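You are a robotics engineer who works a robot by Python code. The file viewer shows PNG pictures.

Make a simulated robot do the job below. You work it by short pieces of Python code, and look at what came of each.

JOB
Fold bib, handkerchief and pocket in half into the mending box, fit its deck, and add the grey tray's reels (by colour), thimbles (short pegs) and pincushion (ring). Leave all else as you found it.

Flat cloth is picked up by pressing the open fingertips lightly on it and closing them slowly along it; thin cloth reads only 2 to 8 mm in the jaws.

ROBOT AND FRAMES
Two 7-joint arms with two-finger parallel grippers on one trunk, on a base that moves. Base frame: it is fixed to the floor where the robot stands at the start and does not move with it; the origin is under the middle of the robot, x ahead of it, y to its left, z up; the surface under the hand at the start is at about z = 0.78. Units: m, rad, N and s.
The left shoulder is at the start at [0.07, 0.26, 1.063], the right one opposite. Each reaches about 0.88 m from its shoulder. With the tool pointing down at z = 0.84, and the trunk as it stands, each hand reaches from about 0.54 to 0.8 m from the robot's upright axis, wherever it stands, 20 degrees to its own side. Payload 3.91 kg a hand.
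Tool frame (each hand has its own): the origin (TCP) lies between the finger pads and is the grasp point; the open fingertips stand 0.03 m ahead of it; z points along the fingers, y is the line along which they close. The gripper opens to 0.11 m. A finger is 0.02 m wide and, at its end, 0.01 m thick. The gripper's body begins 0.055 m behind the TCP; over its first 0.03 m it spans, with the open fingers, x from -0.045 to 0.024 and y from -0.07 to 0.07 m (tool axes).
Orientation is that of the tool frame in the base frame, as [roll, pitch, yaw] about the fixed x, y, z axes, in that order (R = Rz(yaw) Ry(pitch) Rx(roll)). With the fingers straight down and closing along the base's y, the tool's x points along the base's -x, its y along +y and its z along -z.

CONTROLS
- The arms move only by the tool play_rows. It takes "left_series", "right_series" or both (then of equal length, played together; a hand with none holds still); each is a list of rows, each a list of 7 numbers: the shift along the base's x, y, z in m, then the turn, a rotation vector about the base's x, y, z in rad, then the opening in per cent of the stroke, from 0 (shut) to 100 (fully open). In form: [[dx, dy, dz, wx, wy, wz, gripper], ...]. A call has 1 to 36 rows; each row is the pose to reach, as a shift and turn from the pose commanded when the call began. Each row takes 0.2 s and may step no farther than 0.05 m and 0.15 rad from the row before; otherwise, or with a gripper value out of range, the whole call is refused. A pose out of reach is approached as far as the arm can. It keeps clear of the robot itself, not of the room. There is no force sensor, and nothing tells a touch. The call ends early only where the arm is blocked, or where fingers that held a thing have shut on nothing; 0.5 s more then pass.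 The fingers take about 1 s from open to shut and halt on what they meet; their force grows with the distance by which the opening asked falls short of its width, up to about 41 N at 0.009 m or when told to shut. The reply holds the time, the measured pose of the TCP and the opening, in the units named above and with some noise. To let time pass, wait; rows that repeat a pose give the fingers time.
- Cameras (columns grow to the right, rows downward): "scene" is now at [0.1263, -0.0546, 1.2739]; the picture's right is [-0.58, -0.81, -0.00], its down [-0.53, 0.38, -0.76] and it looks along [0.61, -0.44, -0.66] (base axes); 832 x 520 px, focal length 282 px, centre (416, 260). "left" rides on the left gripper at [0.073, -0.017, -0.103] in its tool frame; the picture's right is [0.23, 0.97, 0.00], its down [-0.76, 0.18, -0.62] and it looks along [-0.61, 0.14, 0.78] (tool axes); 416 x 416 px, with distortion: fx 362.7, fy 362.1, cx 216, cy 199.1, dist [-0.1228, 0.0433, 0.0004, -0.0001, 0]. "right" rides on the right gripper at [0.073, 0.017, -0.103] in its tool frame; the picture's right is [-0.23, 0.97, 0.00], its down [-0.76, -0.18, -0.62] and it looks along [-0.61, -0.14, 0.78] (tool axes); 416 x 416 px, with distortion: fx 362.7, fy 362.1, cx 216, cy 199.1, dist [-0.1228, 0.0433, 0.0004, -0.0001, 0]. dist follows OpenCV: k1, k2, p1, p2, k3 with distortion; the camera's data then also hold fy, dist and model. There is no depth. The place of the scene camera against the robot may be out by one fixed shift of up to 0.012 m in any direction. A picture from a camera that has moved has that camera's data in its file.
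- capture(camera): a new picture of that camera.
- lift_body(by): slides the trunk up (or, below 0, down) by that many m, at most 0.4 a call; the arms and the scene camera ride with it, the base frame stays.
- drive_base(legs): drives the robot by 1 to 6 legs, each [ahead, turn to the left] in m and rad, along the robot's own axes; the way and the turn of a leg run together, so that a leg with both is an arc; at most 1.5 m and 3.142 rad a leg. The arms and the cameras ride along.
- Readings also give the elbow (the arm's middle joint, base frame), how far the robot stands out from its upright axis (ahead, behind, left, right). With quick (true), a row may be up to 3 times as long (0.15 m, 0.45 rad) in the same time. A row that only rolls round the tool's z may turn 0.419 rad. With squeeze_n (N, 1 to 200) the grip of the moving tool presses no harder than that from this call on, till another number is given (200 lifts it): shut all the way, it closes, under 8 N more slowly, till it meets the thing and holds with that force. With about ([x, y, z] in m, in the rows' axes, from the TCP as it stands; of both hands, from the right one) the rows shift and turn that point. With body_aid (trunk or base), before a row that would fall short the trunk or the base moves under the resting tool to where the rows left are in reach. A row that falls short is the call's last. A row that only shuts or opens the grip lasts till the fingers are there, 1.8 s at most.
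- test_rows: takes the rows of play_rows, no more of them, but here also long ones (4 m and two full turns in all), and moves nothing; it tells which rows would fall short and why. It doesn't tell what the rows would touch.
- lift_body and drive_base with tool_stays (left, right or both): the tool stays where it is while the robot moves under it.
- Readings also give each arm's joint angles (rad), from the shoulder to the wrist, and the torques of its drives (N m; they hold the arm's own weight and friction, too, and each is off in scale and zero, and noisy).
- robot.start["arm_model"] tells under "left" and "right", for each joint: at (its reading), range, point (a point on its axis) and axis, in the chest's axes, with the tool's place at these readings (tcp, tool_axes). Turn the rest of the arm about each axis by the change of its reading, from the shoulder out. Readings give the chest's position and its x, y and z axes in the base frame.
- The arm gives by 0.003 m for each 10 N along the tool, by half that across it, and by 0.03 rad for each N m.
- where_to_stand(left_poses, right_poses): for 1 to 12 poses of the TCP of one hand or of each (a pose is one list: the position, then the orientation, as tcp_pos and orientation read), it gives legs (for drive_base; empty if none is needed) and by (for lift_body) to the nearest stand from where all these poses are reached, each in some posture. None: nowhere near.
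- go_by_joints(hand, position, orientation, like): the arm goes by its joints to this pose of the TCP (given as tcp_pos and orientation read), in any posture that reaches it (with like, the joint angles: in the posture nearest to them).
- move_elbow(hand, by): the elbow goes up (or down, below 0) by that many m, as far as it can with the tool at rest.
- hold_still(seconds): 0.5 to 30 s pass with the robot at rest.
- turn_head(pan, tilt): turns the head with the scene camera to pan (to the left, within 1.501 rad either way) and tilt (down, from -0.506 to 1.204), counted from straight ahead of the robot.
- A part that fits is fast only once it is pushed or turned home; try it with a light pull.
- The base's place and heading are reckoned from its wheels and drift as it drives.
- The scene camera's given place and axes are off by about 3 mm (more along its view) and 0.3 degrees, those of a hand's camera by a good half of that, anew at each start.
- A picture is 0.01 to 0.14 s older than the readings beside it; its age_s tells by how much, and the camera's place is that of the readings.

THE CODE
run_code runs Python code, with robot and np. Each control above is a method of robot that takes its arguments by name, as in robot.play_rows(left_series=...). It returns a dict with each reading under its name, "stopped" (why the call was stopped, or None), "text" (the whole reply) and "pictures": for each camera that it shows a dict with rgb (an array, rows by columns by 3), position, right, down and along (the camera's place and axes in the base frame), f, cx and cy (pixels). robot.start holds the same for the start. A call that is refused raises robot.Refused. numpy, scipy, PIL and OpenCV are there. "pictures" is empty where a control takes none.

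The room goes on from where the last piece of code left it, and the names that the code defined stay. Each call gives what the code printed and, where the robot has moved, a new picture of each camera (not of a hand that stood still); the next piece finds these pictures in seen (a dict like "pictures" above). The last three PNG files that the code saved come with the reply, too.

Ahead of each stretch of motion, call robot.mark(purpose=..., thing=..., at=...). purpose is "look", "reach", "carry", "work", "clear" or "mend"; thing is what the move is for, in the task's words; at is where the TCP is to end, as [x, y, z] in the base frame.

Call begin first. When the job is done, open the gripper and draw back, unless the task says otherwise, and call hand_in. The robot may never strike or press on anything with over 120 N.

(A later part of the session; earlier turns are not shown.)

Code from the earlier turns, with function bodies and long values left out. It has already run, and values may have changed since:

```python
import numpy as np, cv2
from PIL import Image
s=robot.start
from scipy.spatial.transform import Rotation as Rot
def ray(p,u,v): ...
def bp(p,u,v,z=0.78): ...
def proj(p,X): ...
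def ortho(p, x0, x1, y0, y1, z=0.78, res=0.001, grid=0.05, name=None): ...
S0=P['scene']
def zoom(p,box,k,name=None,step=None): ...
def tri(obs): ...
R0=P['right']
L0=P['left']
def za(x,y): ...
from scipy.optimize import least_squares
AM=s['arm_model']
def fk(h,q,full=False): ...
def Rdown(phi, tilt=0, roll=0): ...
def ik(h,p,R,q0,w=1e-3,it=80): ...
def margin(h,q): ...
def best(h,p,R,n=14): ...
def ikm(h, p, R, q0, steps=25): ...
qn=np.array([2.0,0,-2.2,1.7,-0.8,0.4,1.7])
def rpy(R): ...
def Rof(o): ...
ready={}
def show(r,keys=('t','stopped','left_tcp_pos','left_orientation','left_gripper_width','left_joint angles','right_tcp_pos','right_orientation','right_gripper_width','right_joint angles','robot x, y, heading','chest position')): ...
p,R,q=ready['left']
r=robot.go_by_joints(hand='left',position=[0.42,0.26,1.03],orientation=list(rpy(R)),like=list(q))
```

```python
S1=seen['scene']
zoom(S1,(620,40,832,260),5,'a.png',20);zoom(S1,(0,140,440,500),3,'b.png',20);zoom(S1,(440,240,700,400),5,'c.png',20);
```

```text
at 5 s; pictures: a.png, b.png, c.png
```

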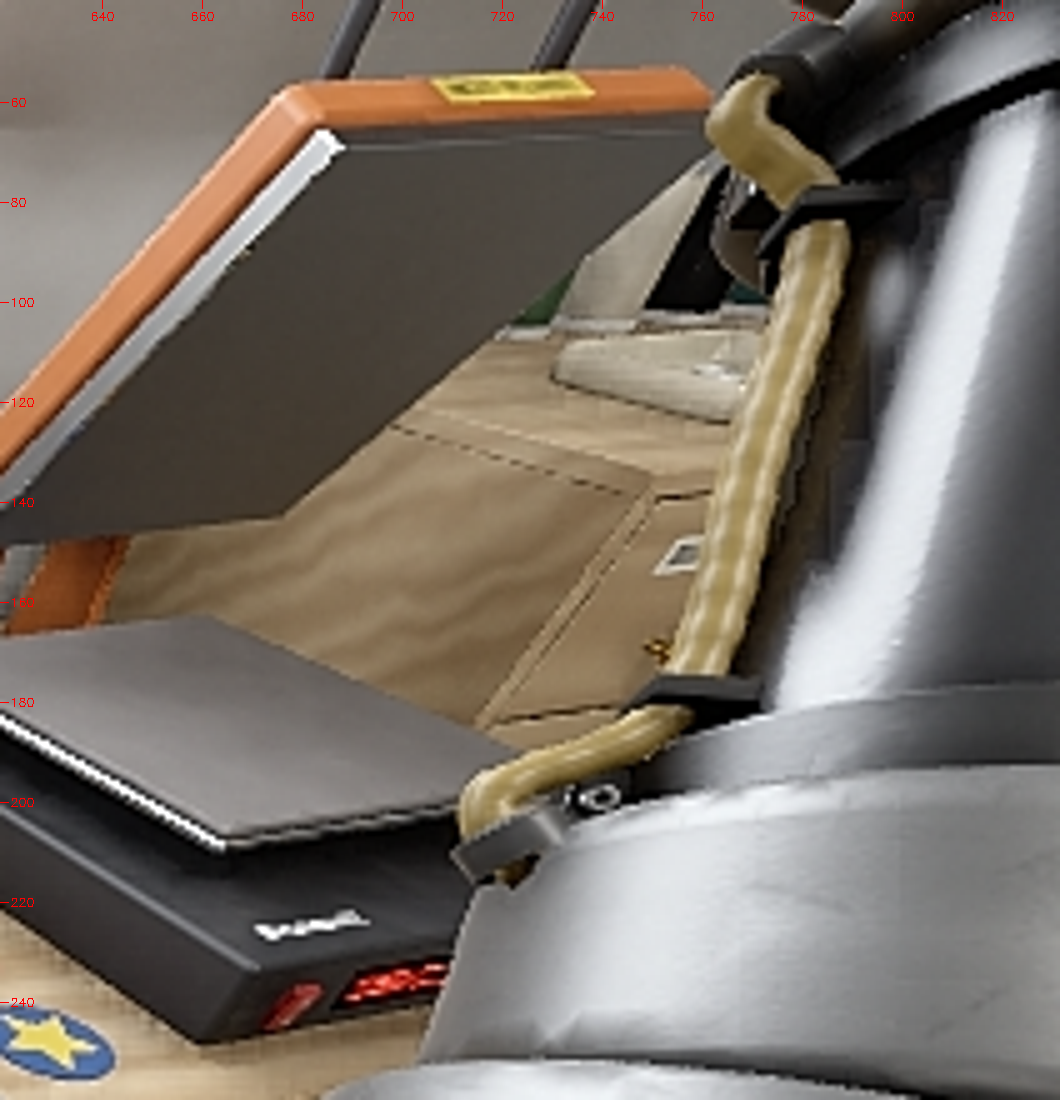

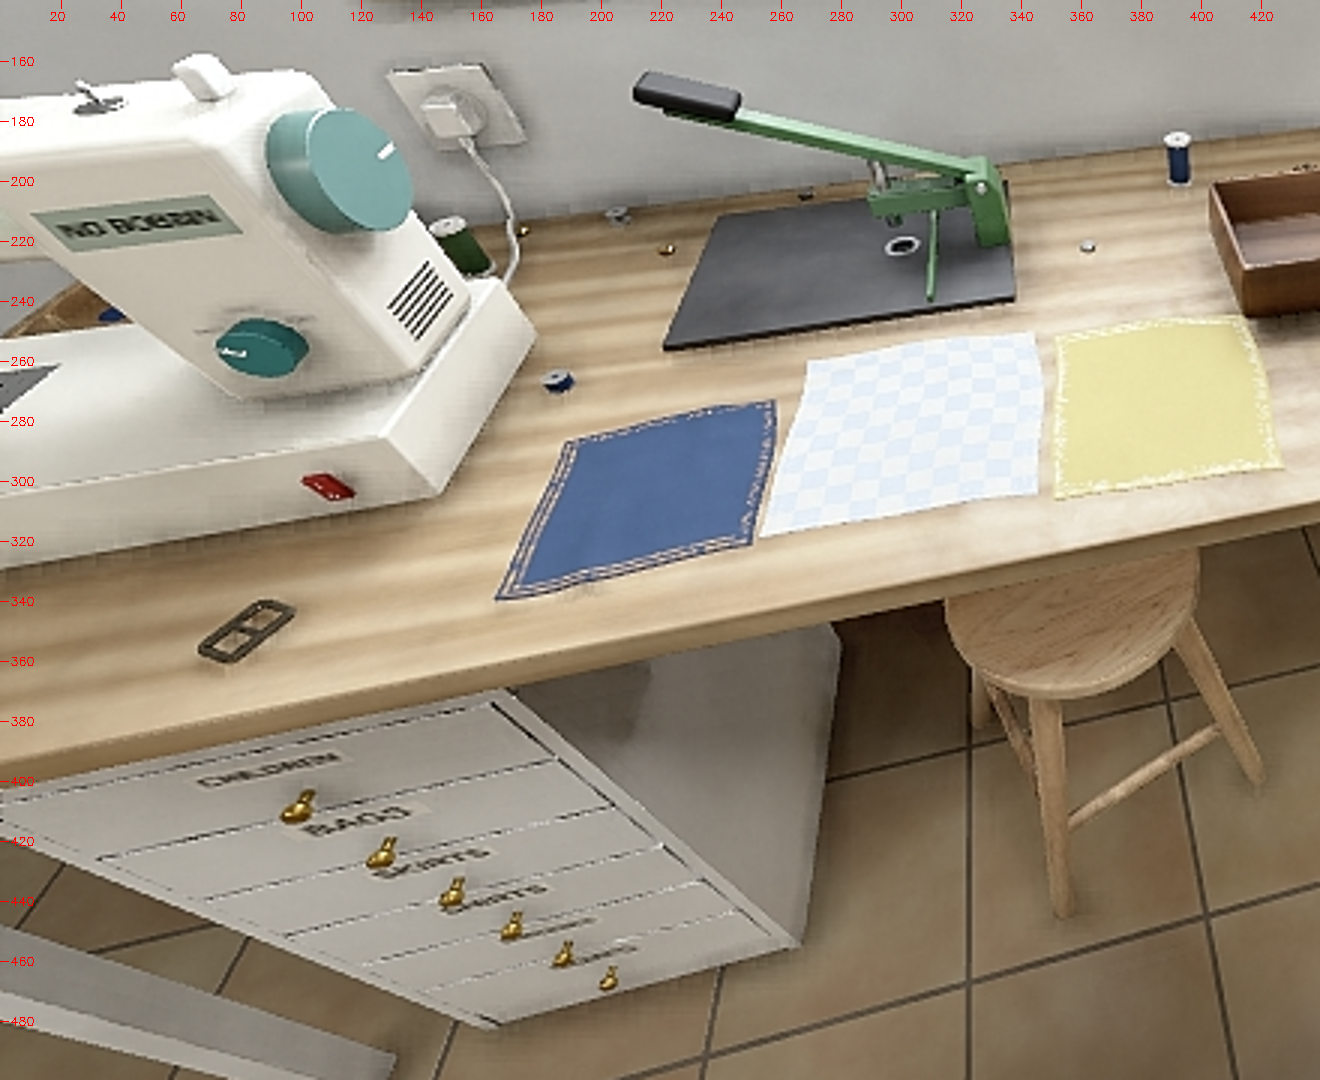

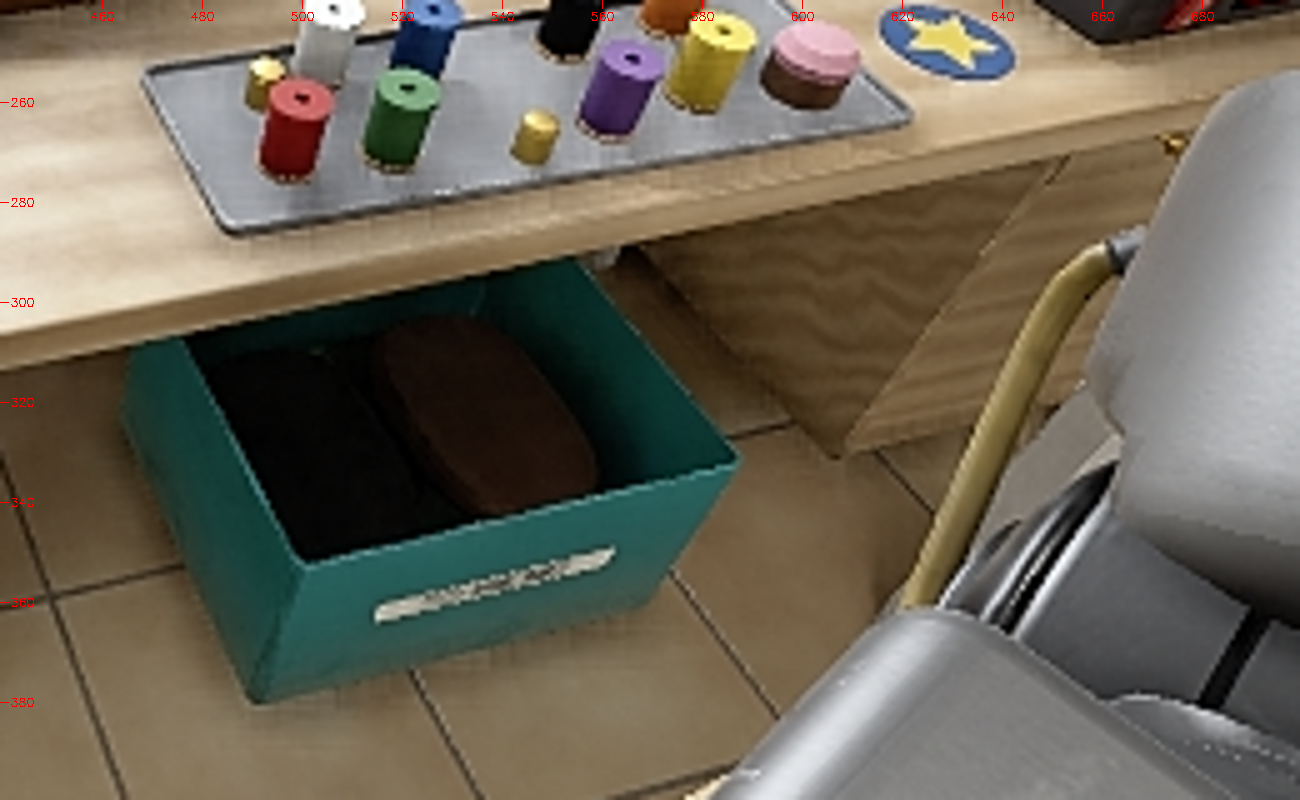

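```python
robot.mark(purpose='look',thing='deck',at=[0.42,0.26,1.03])
r=robot.turn_head(pan=0.55,tilt=0.5)
S2=robot.capture(camera='scene')['pictures']['scene']
print({k:v for k,v in S2.items() if k!='rgb'})
```

```text
{'position': array([0.1367, 0.053 , 1.2948]), 'right': array([ 5.234e-01, -8.521e-01, -1.000e-04]), 'down': array([-0.4083, -0.2507, -0.8778]), 'along': array([ 0.7479,  0.4595, -0.4791]), 'f': 282.5, 'cx': 416.0, 'cy': 260.0, 'age_s': 0.017}
at 7 s; pictures: scene
```

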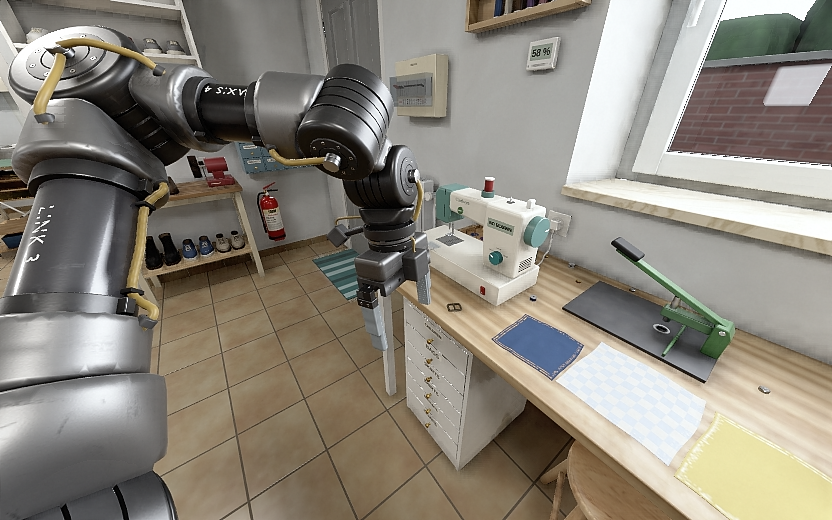

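```python
zoom(S2,(400,160,600,330),7,'a.png',20);zoom(S1,(0,200,80,280),12,'b.png',10);
print(bp(S1,20,243,0.80),bp(S1,38,244,0.80))
print(proj(S2,bp(S1,20,243,0.80)))
```

```text
[1.26032986 0.47362679 0.8       ] [1.22533565 0.43227294 0.8       ]
[467.0757316  231.12221215]
at 7 s; pictures: a.png, b.png
```

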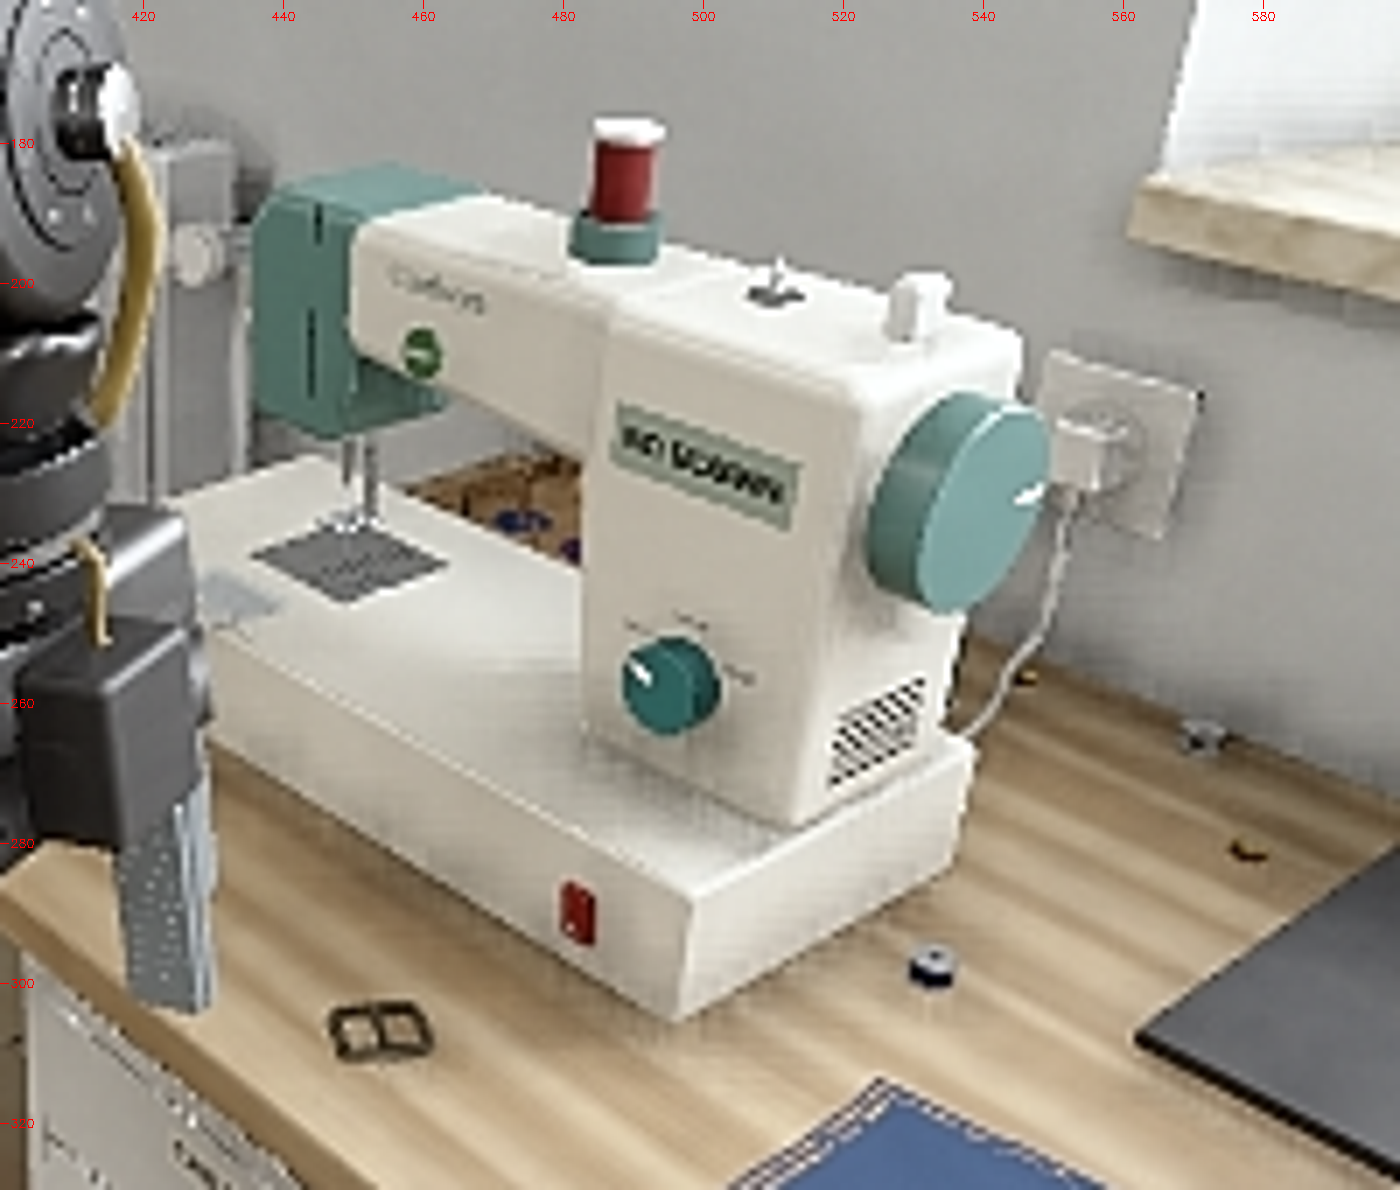

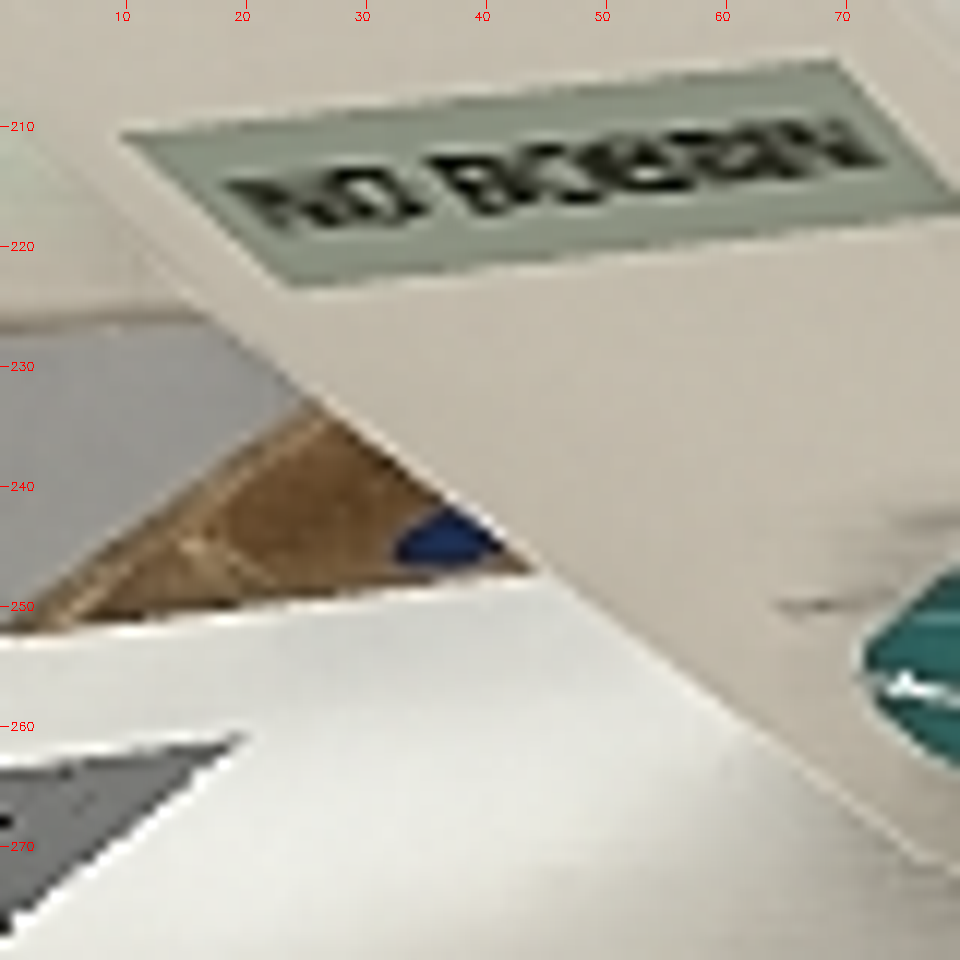

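```python
def tips(pos,ori,w):
    R=Rof(ori);out=[]
    for sg in(1,-1):
        pts=[(x,sg*y,0.03) for x,y in((-.01,w/2),(.01,w/2),(.01,w/2+.01),(-.01,w/2+.01))]
        out.append(np.array(pts)@R.T+np.array(pos))
    return out
def over(p,box,k,polys,step=10):
    im=zoom(p,box,k,None,step)
    for P3 in polys:
        uv=(proj(p,np.array(P3))-[box[0],box[1]]+0.5)*k
        cv2.polylines(im,[np.round(uv).astype(np.int32)],True,(255,0,255),1)
    return im
def save(name,*ims):
    H=max(i.shape[0] for i in ims)
    Image.fromarray(np.hstack([np.pad(i,((0,H-i.shape[0]),(0,4),(0,0))) for i in ims])).save(name)
tl=tips(s['left_tcp_pos'],s['left_orientation'],0.11);tr=tips(s['right_tcp_pos'],s['right_orientation'],0.11)
tl2=tips([0.4201,0.2601,1.0296],[3.142,0.126,1.569],0.11)
save('a.png',over(S0,(240,320,290,370),12,tl),over(S0,(335,270,385,320),12,tl))
save('b.png',over(S0,(470,175,550,225),14,tr))
save('c.png',over(S2,(360,280,440,360),12,tl2))
```

```text
at 7 s; pictures: a.png, b.png, c.png
```

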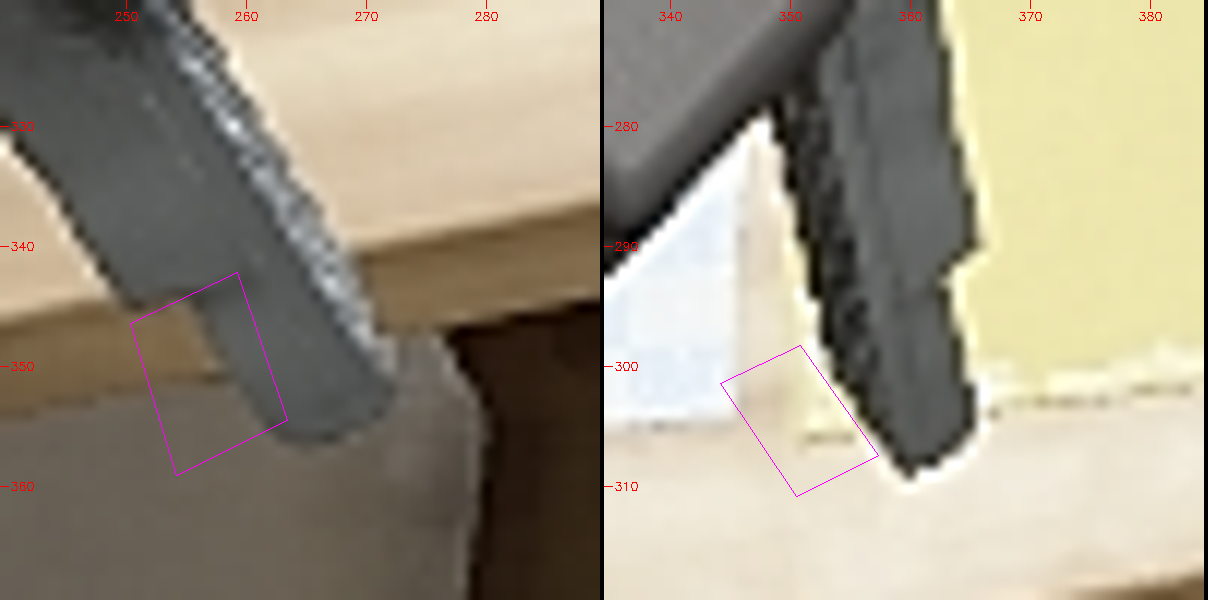

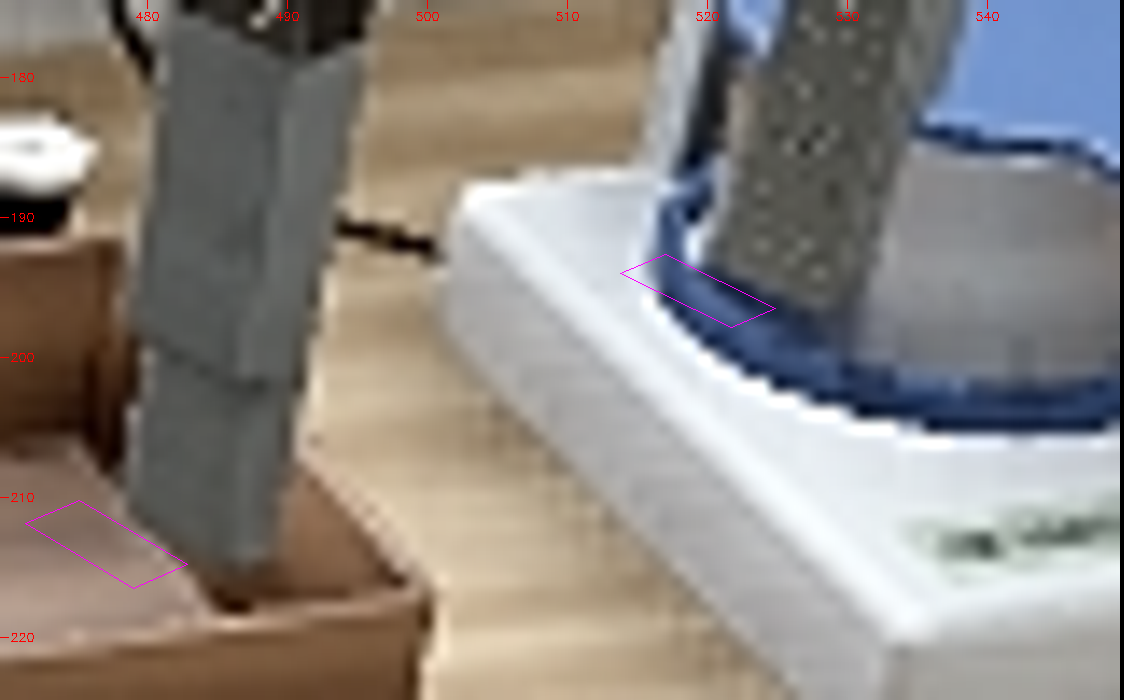

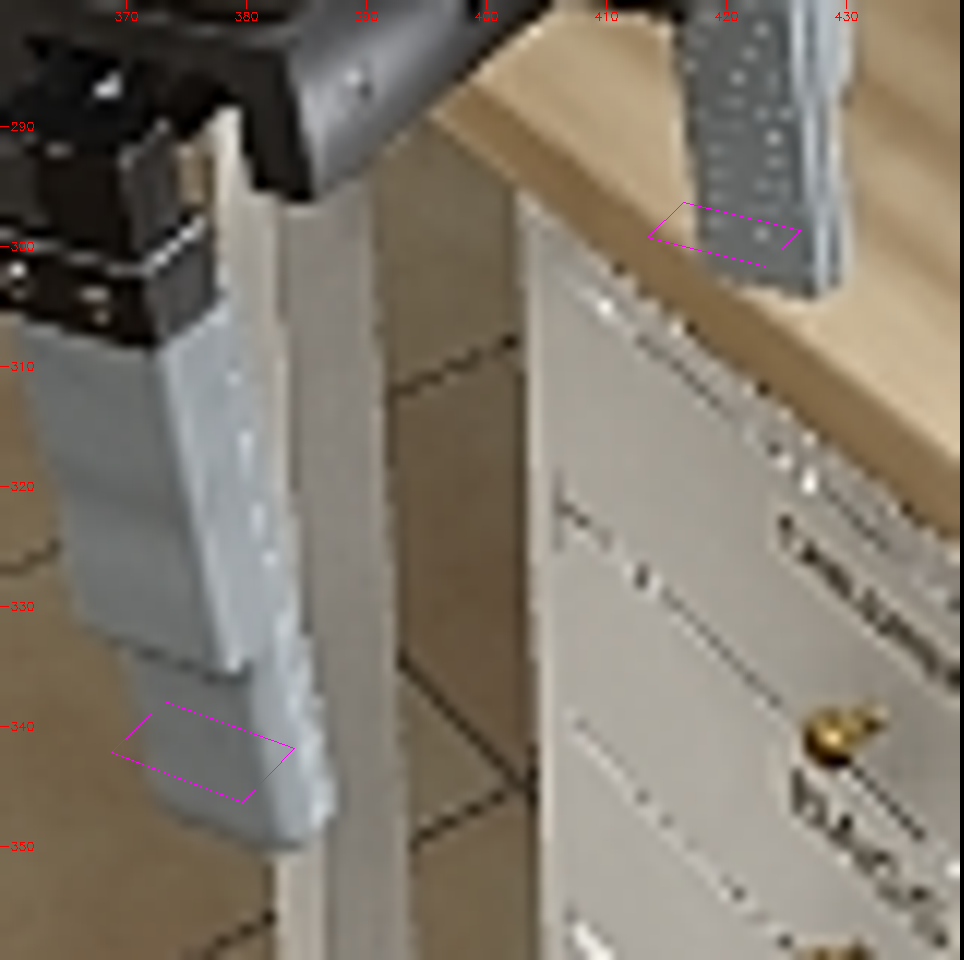

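```python
def corr(p,x):
    q=dict(p);B=np.stack([p['right'],p['down'],p['along']],1)
    B2=B@Rot.from_rotvec(x[3:6]).as_matrix()
    q['right'],q['down'],q['along']=B2.T;q['position']=np.array(p['position'])+x[:3]+(B@x[6:9] if len(x)>6 else 0)
    return q
fo=[(S0,tl[0].mean(0),(9.2,-2)),(S0,tl[1].mean(0),(9.3,-1.7)),(S0,tr[0].mean(0),(7,-1.5)),(S0,tr[1].mean(0),(6.2,-1.2)),(S2,tl2[0].mean(0),(4,3)),(S2,tl2[1].mean(0),(4,4.5))]
print([np.round(proj(p,X)) for p,X,_ in fo])
pairs=[((427.2,295.3),R0,(381.5,36)),((350.5,305.8),L0,(97.5,168.3)),((345.3,304),L0,(102.3,179.3)),(za(602,650),R0,(171.7,51.8)),(za(707,638),R0,(105.8,36.3)),(za(635,560),R0,(113.4,112.5)),(za(733,560),R0,(56.8,93.2))]
def res(x):
    o=[]
    for p,X,d in fo: o+=list((proj(corr(p,x[:9]),X)-proj(p,X)-d)/0.7)
    for i,(a,c,b) in enumerate(pairs):
        X=bp(c,*b,x[9] if i<3 else x[10]);o+=list((proj(corr(S0,x[:9]),X)-a)/1.0)
    return np.r_[o,x[:3]/0.008,x[3:6]/0.004,x[6:9]/0.003]
f=least_squares(res,np.r_[np.zeros(9),0.78,0.83],x_scale=0.01);print(np.round(f.x,4),np.round(f.fun,1))
SC=f.x[:9]
```

```text
[array([257., 350.]), array([351., 304.]), array([477., 213.]), array([519., 195.]), array([420., 299.]), array([376., 342.])]
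[ 5.100e-03  1.040e-02 -2.400e-03  9.000e-04  6.000e-04  3.000e-04
 -9.000e-04 -1.000e-04  1.000e-03  7.824e-01  8.272e-01] [ 0.8  0.3 -0.8 -0.  -0.6  0.1 -0.3 -0.1  0.2 -0.4 -0.2  0.1  1.   1.1
 -0.8 -0.3 -0.7 -1.3  0.4  0.1  0.8  0.4 -0.1  0.   0.4 -0.   0.6  1.3
 -0.3  0.2  0.2  0.1 -0.3 -0.   0.3]
at 7 s; pictures: none, as the robot has not moved
```

```python
def cs(p): return corr(p,SC)
S0c,S1c,S2c=cs(S0),cs(S1),cs(S2)
e=bp(S1c,[0,430,680],[396,309,258]);print(e)
TH=-np.arctan2(e[0,0]-e[2,0],e[0,1]-e[2,1]);print(np.degrees(TH))
TH=-0.37
N_=np.array([np.cos(TH),np.sin(TH),0]);T_=np.array([-np.sin(TH),np.cos(TH),0]);Z_=np.array([0,0,1.])
MT=np.stack([N_,T_,Z_],1)
def W(n,t=None,z=None):
    return MT@np.array([n,t,z]) if t is not None else np.array(n)@MT.T
def B(X): return np.array(X)@MT
def tb(p):
    q=dict(p)
    for k in('position','right','down','along'): q[k]=B(p[k])
    return q
ortho(tb(S1c),0.48,1.05,-0.75,0.5,z=0.782,res=0.0008,name='a.png');
ortho(tb(S2c),0.48,0.9,-0.2,0.5,z=0.782,res=0.0006,name='b.png');
```

```text
[[ 0.71731833  0.41018685  0.78      ]
 [ 0.44079783 -0.30187855  0.78      ]
 [ 0.18957635 -0.95257519  0.78      ]]
-21.169347075940777
at 7 s; pictures: a.png, b.png
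```

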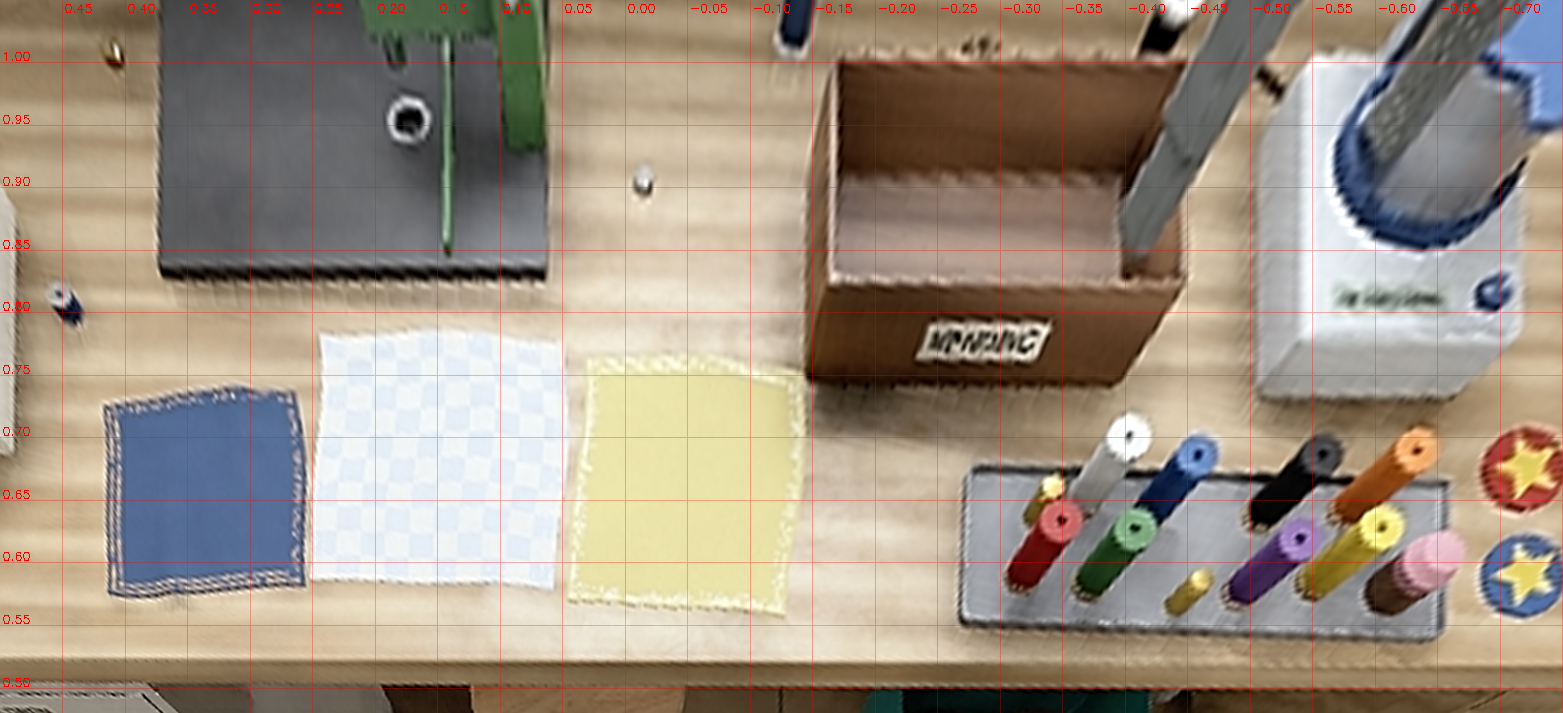

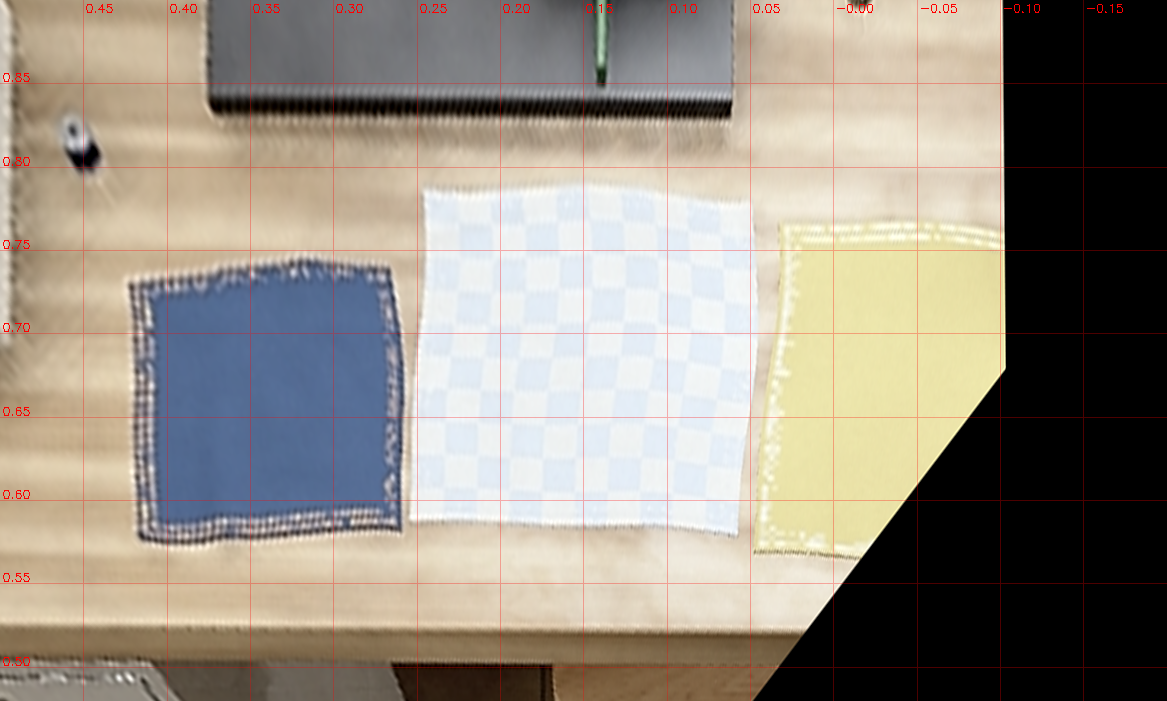

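```python
CL=dict(bib=(0.660,-0.048,-0.07,0.060,0.194),hank=(0.682,0.151,-0.042,0.066,0.198),pocket=(0.655,0.3385,0.045,0.054,0.156))
def Rz(a): return Rot.from_euler('z',a).as_matrix()
def pair(n,t,z,rot,half,tilt=0.08,roll=0):
    # poses of both hands in bench axes
    o={}
    for h,sg in(('left',1),('right',-1)):
        p=np.array([n,t,z])+Rz(rot)@np.array([0,sg*half,0])
        o[h]=(p,Rz(rot)@Rot.from_euler('y',roll).as_matrix()@Rdown(sg*np.pi/2,tilt))
    return o
def chk(stand,th,poses,cz=1.0624):
    out=[]
    for h,(p,R) in poses.items():
        pc=Rz(-th)@(p-np.array([stand[0],stand[1],cz]));q,e=ikm(h,pc,Rz(-th)@R,qn,8)
        out.append(margin(h,q) if e<1e-3 else -e*10)
    return min(out)
for stand in((0.22,-0.1),(0.24,-0.05),(0.24,-0.12)):
    print(stand)
    for nm,(n,t,rot,half,L) in list(CL.items())+[('boxfar',(0.87,-0.27,0,0.06,0)),('boxnear',(0.78,-0.27,0,0.06,0))]:
        ths=np.arange(-0.2,0.9,0.2) if t>-0.1 else np.arange(-0.5,0.1,0.1)
        print('  ',nm,' '.join('%.1f:%.2f/%.2f'%(th,chk(stand,th,pair(n,t,0.815,rot,half)),chk(stand,th,pair(n,t,0.97 if nm!='boxfar' else 0.88,rot,half))) for th in ths))
```

```text
(0.22, -0.1)
   bib -0.2:0.23/0.27 0.0:0.43/0.46 0.2:0.38/0.41 0.4:0.18/0.21 0.6:-0.08/0.03 0.8:-0.65/-0.57
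   hank -0.2:-0.88/-0.80 0.0:-0.20/-0.20 0.2:0.20/0.20 0.4:0.43/0.40 0.6:0.32/0.29 0.8:-0.07/-0.11
   pocket -0.2:-2.47/-2.27 0.0:-1.78/-1.69 0.2:-1.11/-1.08 0.4:-0.41/-0.46 0.6:0.14/0.10 0.8:0.15/-0.06
   boxfar -0.5:-0.58/-0.57 -0.4:-0.28/-0.29 -0.3:-0.09/-0.11 -0.2:0.19/0.16 -0.1:-0.05/-0.05 -0.0:-0.39/-0.38
   boxnear -0.5:0.05/0.03 -0.4:0.25/0.19 -0.3:0.41/0.33 -0.2:0.35/0.32 -0.1:0.21/0.17 -0.0:0.04/-0.04
(0.24, -0.05)
   bib -0.2:0.25/0.28 0.0:0.42/0.45 0.2:0.22/0.25 0.4:0.03/0.06 0.6:-0.44/-0.34 0.8:-0.87/-0.74
   hank -0.2:-0.43/-0.37 0.0:0.10/0.11 0.2:0.31/0.33 0.4:0.44/0.46 0.6:0.30/0.29 0.8:-0.01/-0.06
   pocket -0.2:-2.04/-1.87 0.0:-1.36/-1.28 0.2:-0.68/-0.66 0.4:-0.03/-0.08 0.6:0.28/0.27 0.8:0.26/0.21
   boxfar -0.5:-0.35/-0.35 -0.4:-0.14/-0.16 -0.3:0.14/0.07 -0.2:0.07/0.06 -0.1:-0.27/-0.26 -0.0:-0.59/-0.59
   boxnear -0.5:0.21/0.15 -0.4:0.38/0.31 -0.3:0.37/0.34 -0.2:0.23/0.20 -0.1:0.08/0.04 -0.0:-0.22/-0.27
(0.24, -0.12)
   bib -0.2:0.14/0.18 0.0:0.35/0.38 0.2:0.37/0.40 0.4:0.17/0.20 0.6:-0.11/-0.02 0.8:-0.55/-0.45
   hank -0.2:-1.00/-0.90 0.0:-0.33/-0.30 0.2:0.14/0.15 0.4:0.37/0.38 0.6:0.39/0.36 0.8:0.09/0.06
   pocket -0.2:-2.63/-2.44 0.0:-1.94/-1.84 0.2:-1.28/-1.23 0.4:-0.56/-0.59 0.6:0.07/0.03 0.8:0.24/-0.01
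   boxfar -0.5:-0.50/-0.49 -0.4:-0.17/-0.16 -0.3:0.11/0.09 -0.2:0.32/0.28 -0.1:0.12/0.11 -0.0:-0.18/-0.18
   boxnear -0.5:0.10/0.06 -0.4:0.27/0.23 -0.3:0.42/0.39 -0.2:0.42/0.40 -0.1:0.28/0.26 -0.0:0.14/0.12
at 7 s; pictures: none, as the robot has not moved
```

```python
p,R,q=ready['right']
robot.mark(purpose='reach',thing='bib',at=[0.42,-0.26,1.03])
try:
    r=robot.go_by_joints(hand='right',position=[0.42,-0.26,1.03],orientation=list(rpy(R)),like=list(q))
    show(r)
except robot.Refused as e: print('REF',e)
```

```text
t 12.5
stopped None
left_tcp_pos [0.4199, 0.26, 1.0298]
left_orientation [-3.142, 0.124, 1.569]
left_gripper_width 0.11
left_joint angles [2.512, 0.717, -2.068, 2.135, -1.199, 0.686, 1.407]
right_tcp_pos [0.4198, -0.2597, 1.0301]
right_orientation [-3.142, 0.119, -1.569]
right_gripper_width 0.11
right_joint angles [2.522, 0.709, -2.084, 2.136, -1.189, 0.688, 1.412]
robot x, y, heading [-0.0002, 0.0001, 0.007]
chest position [-0.0001, -0.0, 1.0628]
at 13 s; pictures: scene, right
```

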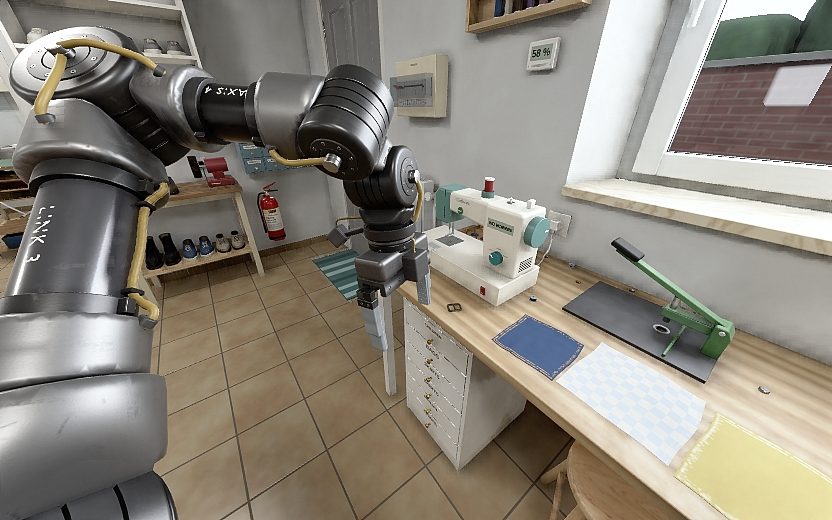

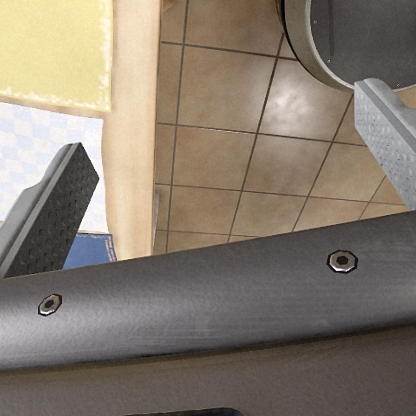

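```python
ST=dict(r)
def upd(r):
    for k,v in r.items():
        if k not in('pictures',): ST[k]=v
    return r
def pose(h): return np.array(ST[h+'_tcp_pos']),Rof(ST[h+'_orientation'])
def row(p0,R0,p,R,g): return [*map(float,p-p0),*map(float,Rot.from_matrix(R@R0.T).as_rotvec()),float(g)]
for half,tilt in((0.06,0.0),(0.054,0.0),(0.054,0.08),(0.05,0.1)):
    ps=pair(0.44,0,0.815,0,half,tilt)
    kw={h+'_series':[row(*pose(h),*ps[h],50)] for h in ps}
    t=robot.test_rows(**kw);print(half,tilt,t['text'][:600])
def simlegs(x,legs):
    x=np.array(x,float)
    for a,th in legs:
        c=a if abs(th)<1e-6 else 2*a/th*np.sin(th/2)
        x=x+[c*np.cos(x[2]+th/2),c*np.sin(x[2]+th/2),th]
    return x
tgt=W(0.24,-0.09,0)
f=least_squares(lambda v:np.r_[100*(simlegs([0,0,0.007],[[v[0],v[1]],[v[2],v[3]]])-[tgt[0],tgt[1],TH+0.03]),0.1*(v[0]-0.04)*30],[0.05,-1,0.2,0.6]);print(f.x,tgt)
legs=[[f.x[0],f.x[1]],[f.x[2],f.x[3]]]
```

```text
0.06 0.0 every row is in reach
0.054 0.0 every row is in reach
0.054 0.08 every row is in reach
0.05 0.1 every row is in reach
[ 0.04       -1.17537822  0.22545821  0.82837822] [ 0.19121317 -0.17069716  0.        ]
at 13 s; pictures: scene
```

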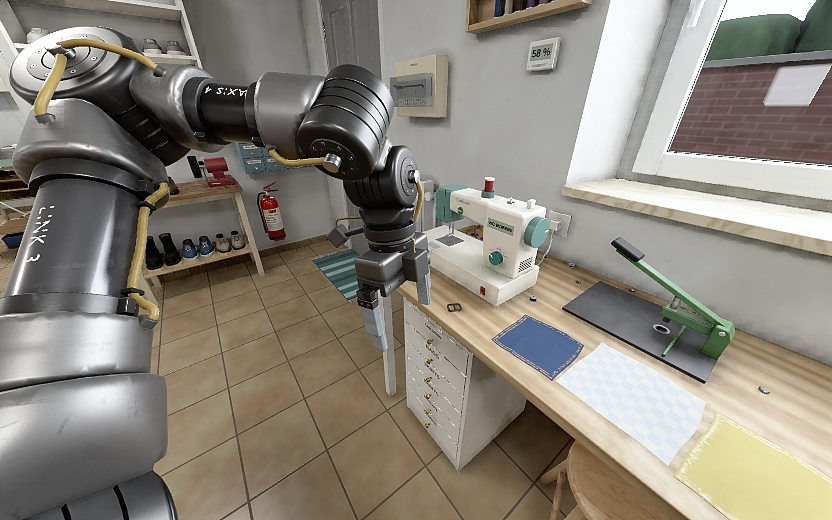

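```python
for half,tilt in((0.045,0.0),(0.02,0.0)):
    ps=pair(0.44,0,0.815,0,half,tilt)
    kw={h+'_series':[row(*pose(h),*ps[h],50)] for h in ps}
    t=robot.test_rows(**kw);print(half,tilt,t['text'][:600])
f=least_squares(lambda v:100*(simlegs([0,0,0.007],[[0,v[0]],[v[1],0],[0.07,v[2]]])-[tgt[0],tgt[1],TH+0.03]),[-0.8,0.2,0.4]);print(f.x)
legs=[[0,float(f.x[0])],[float(f.x[1]),0],[0.07,float(f.x[2])]]
robot.mark(purpose='reach',thing='bib',at=[float(v) for v in W(0.66,-0.048,1.03)])
r=upd(robot.turn_head(pan=-0.1,tilt=0.8))
r=upd(robot.drive_base(legs=legs));show(r);print(r['text'])
```

```text
0.045 0.0 every row is in reach
0.02 0.0 left hand would fall short: row 1 (row 1: the arm would meet the other arm; short by 0.035 m and 0.017 rad; another posture of the arm reaches the last pose; with body_aid the robot looks for a place from which the rows are in reach)
right hand would fall short: row 1 (row 1: the arm would meet the other arm; short by 0.023 m and 0.0 rad; another posture of the arm reaches the last pose; with body_aid the robot looks for a place from which the rows are in reach)
[-0.79610826  0.1881832   0.44910826]
t 19.6
stopped None
left_tcp_pos [0.6772, -0.0733, 1.0299]
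left_orientation [3.14, 0.118, 1.23]
left_gripper_width 0.11
left_joint angles [2.51, 0.714, -2.065, 2.136, -1.204, 0.684, 1.414]
right_tcp_pos [0.5032, -0.5631, 1.0301]
right_orientation [3.14, 0.119, -1.911]
right_gripper_width 0.11
right_joint angles [2.52, 0.71, -2.082, 2.133, -1.192, 0.689, 1.408]
robot x, y, heading [0.1971, -0.1771, -0.342]
chest position [0.1946, -0.1771, 1.0628]
t: 19.6
left_tcp_pos: [0.6772, -0.0733, 1.0299]
left_orientation: [3.14, 0.118, 1.23]
left_gripper_width: 0.11
left_joint angles: [2.51, 0.714, -2.065, 2.136, -1.204, 0.684, 1.414]
left_joint torques: [13.45, -6.38, 6.3, -4.3, 0.08, -0.08, -0.12]
left_elbow: [0.604, 0.195, 1.299]
right_tcp_pos: [0.5032, -0.5631, 1.0301]
right_orientation: [3.14, 0.119, -1.911]
right_gripper_width: 0.11
right_joint angles: [2.52, 0.71, -2.082, 2.133, -1.192, 0.689, 1.408]
right_joint torques: [14.94, -5.4, 6.69, -4.54, 0.22, -0.07, -0.06]
right_elbow: [0.276, -0.722, 1.302]
trunk travel left (down, up): [-0.573, 0.367]
robot x, y, heading: [0.1971, -0.1771, -0.342]
stands out: [0.49, 0.28, 0.56, 0.56]
chest position: [0.1946, -0.1771, 1.0628]
chest axes: [[0.9421, -0.3353, -0.0001], [0.3353, 0.9421, 0.0002], [0.0001, -0.0002, 1.0]]
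head pan, tilt: [-0.101, 0.801]
at 20 s; pictures: scene, right, left
```

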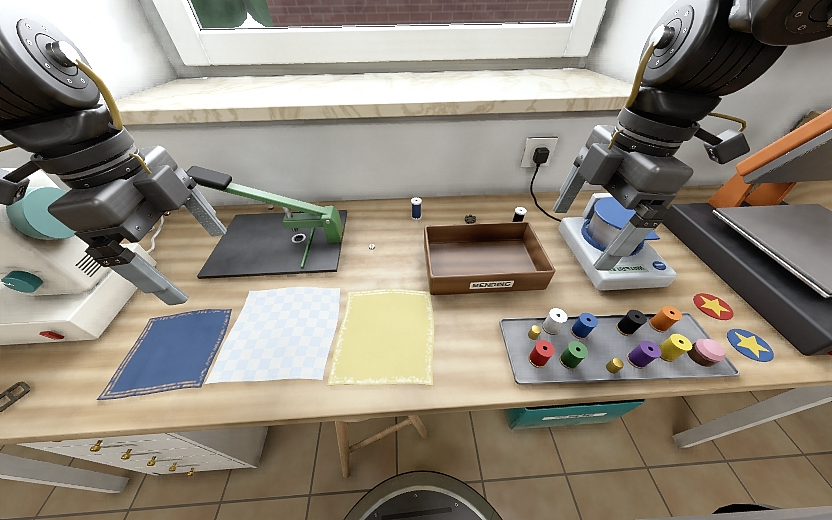

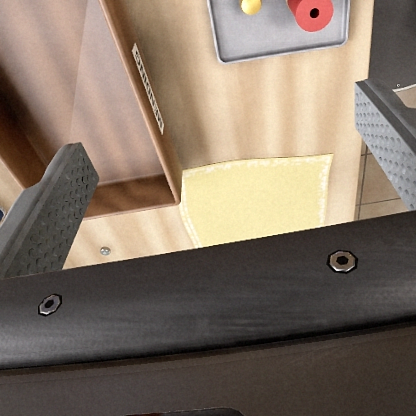

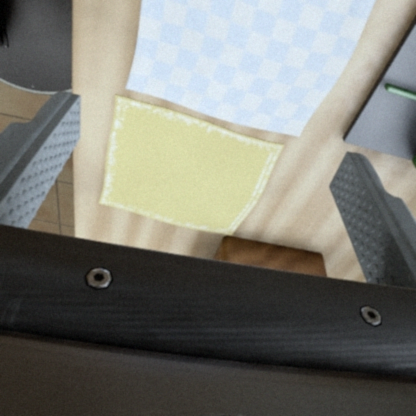

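```python
def heading(): 
    a=ST['chest axes'][0];return np.arctan2(a[1],a[0])
def cs(p,hd=None):
    x=SC.copy();x[:3]=Rz(heading() if hd is None else hd)@x[:3];return corr(p,x)
S3=cs(seen['scene']);R3=seen['right'];L3=seen['left']
zoom(R3,(0,0,416,280),4,'a.png',20);zoom(L3,(60,40,360,280),5,'b.png',20)
zoom(S3,(310,200,580,400),6,'c.png',20);
```

```text
at 20 s; pictures: a.png, b.png, c.png
```

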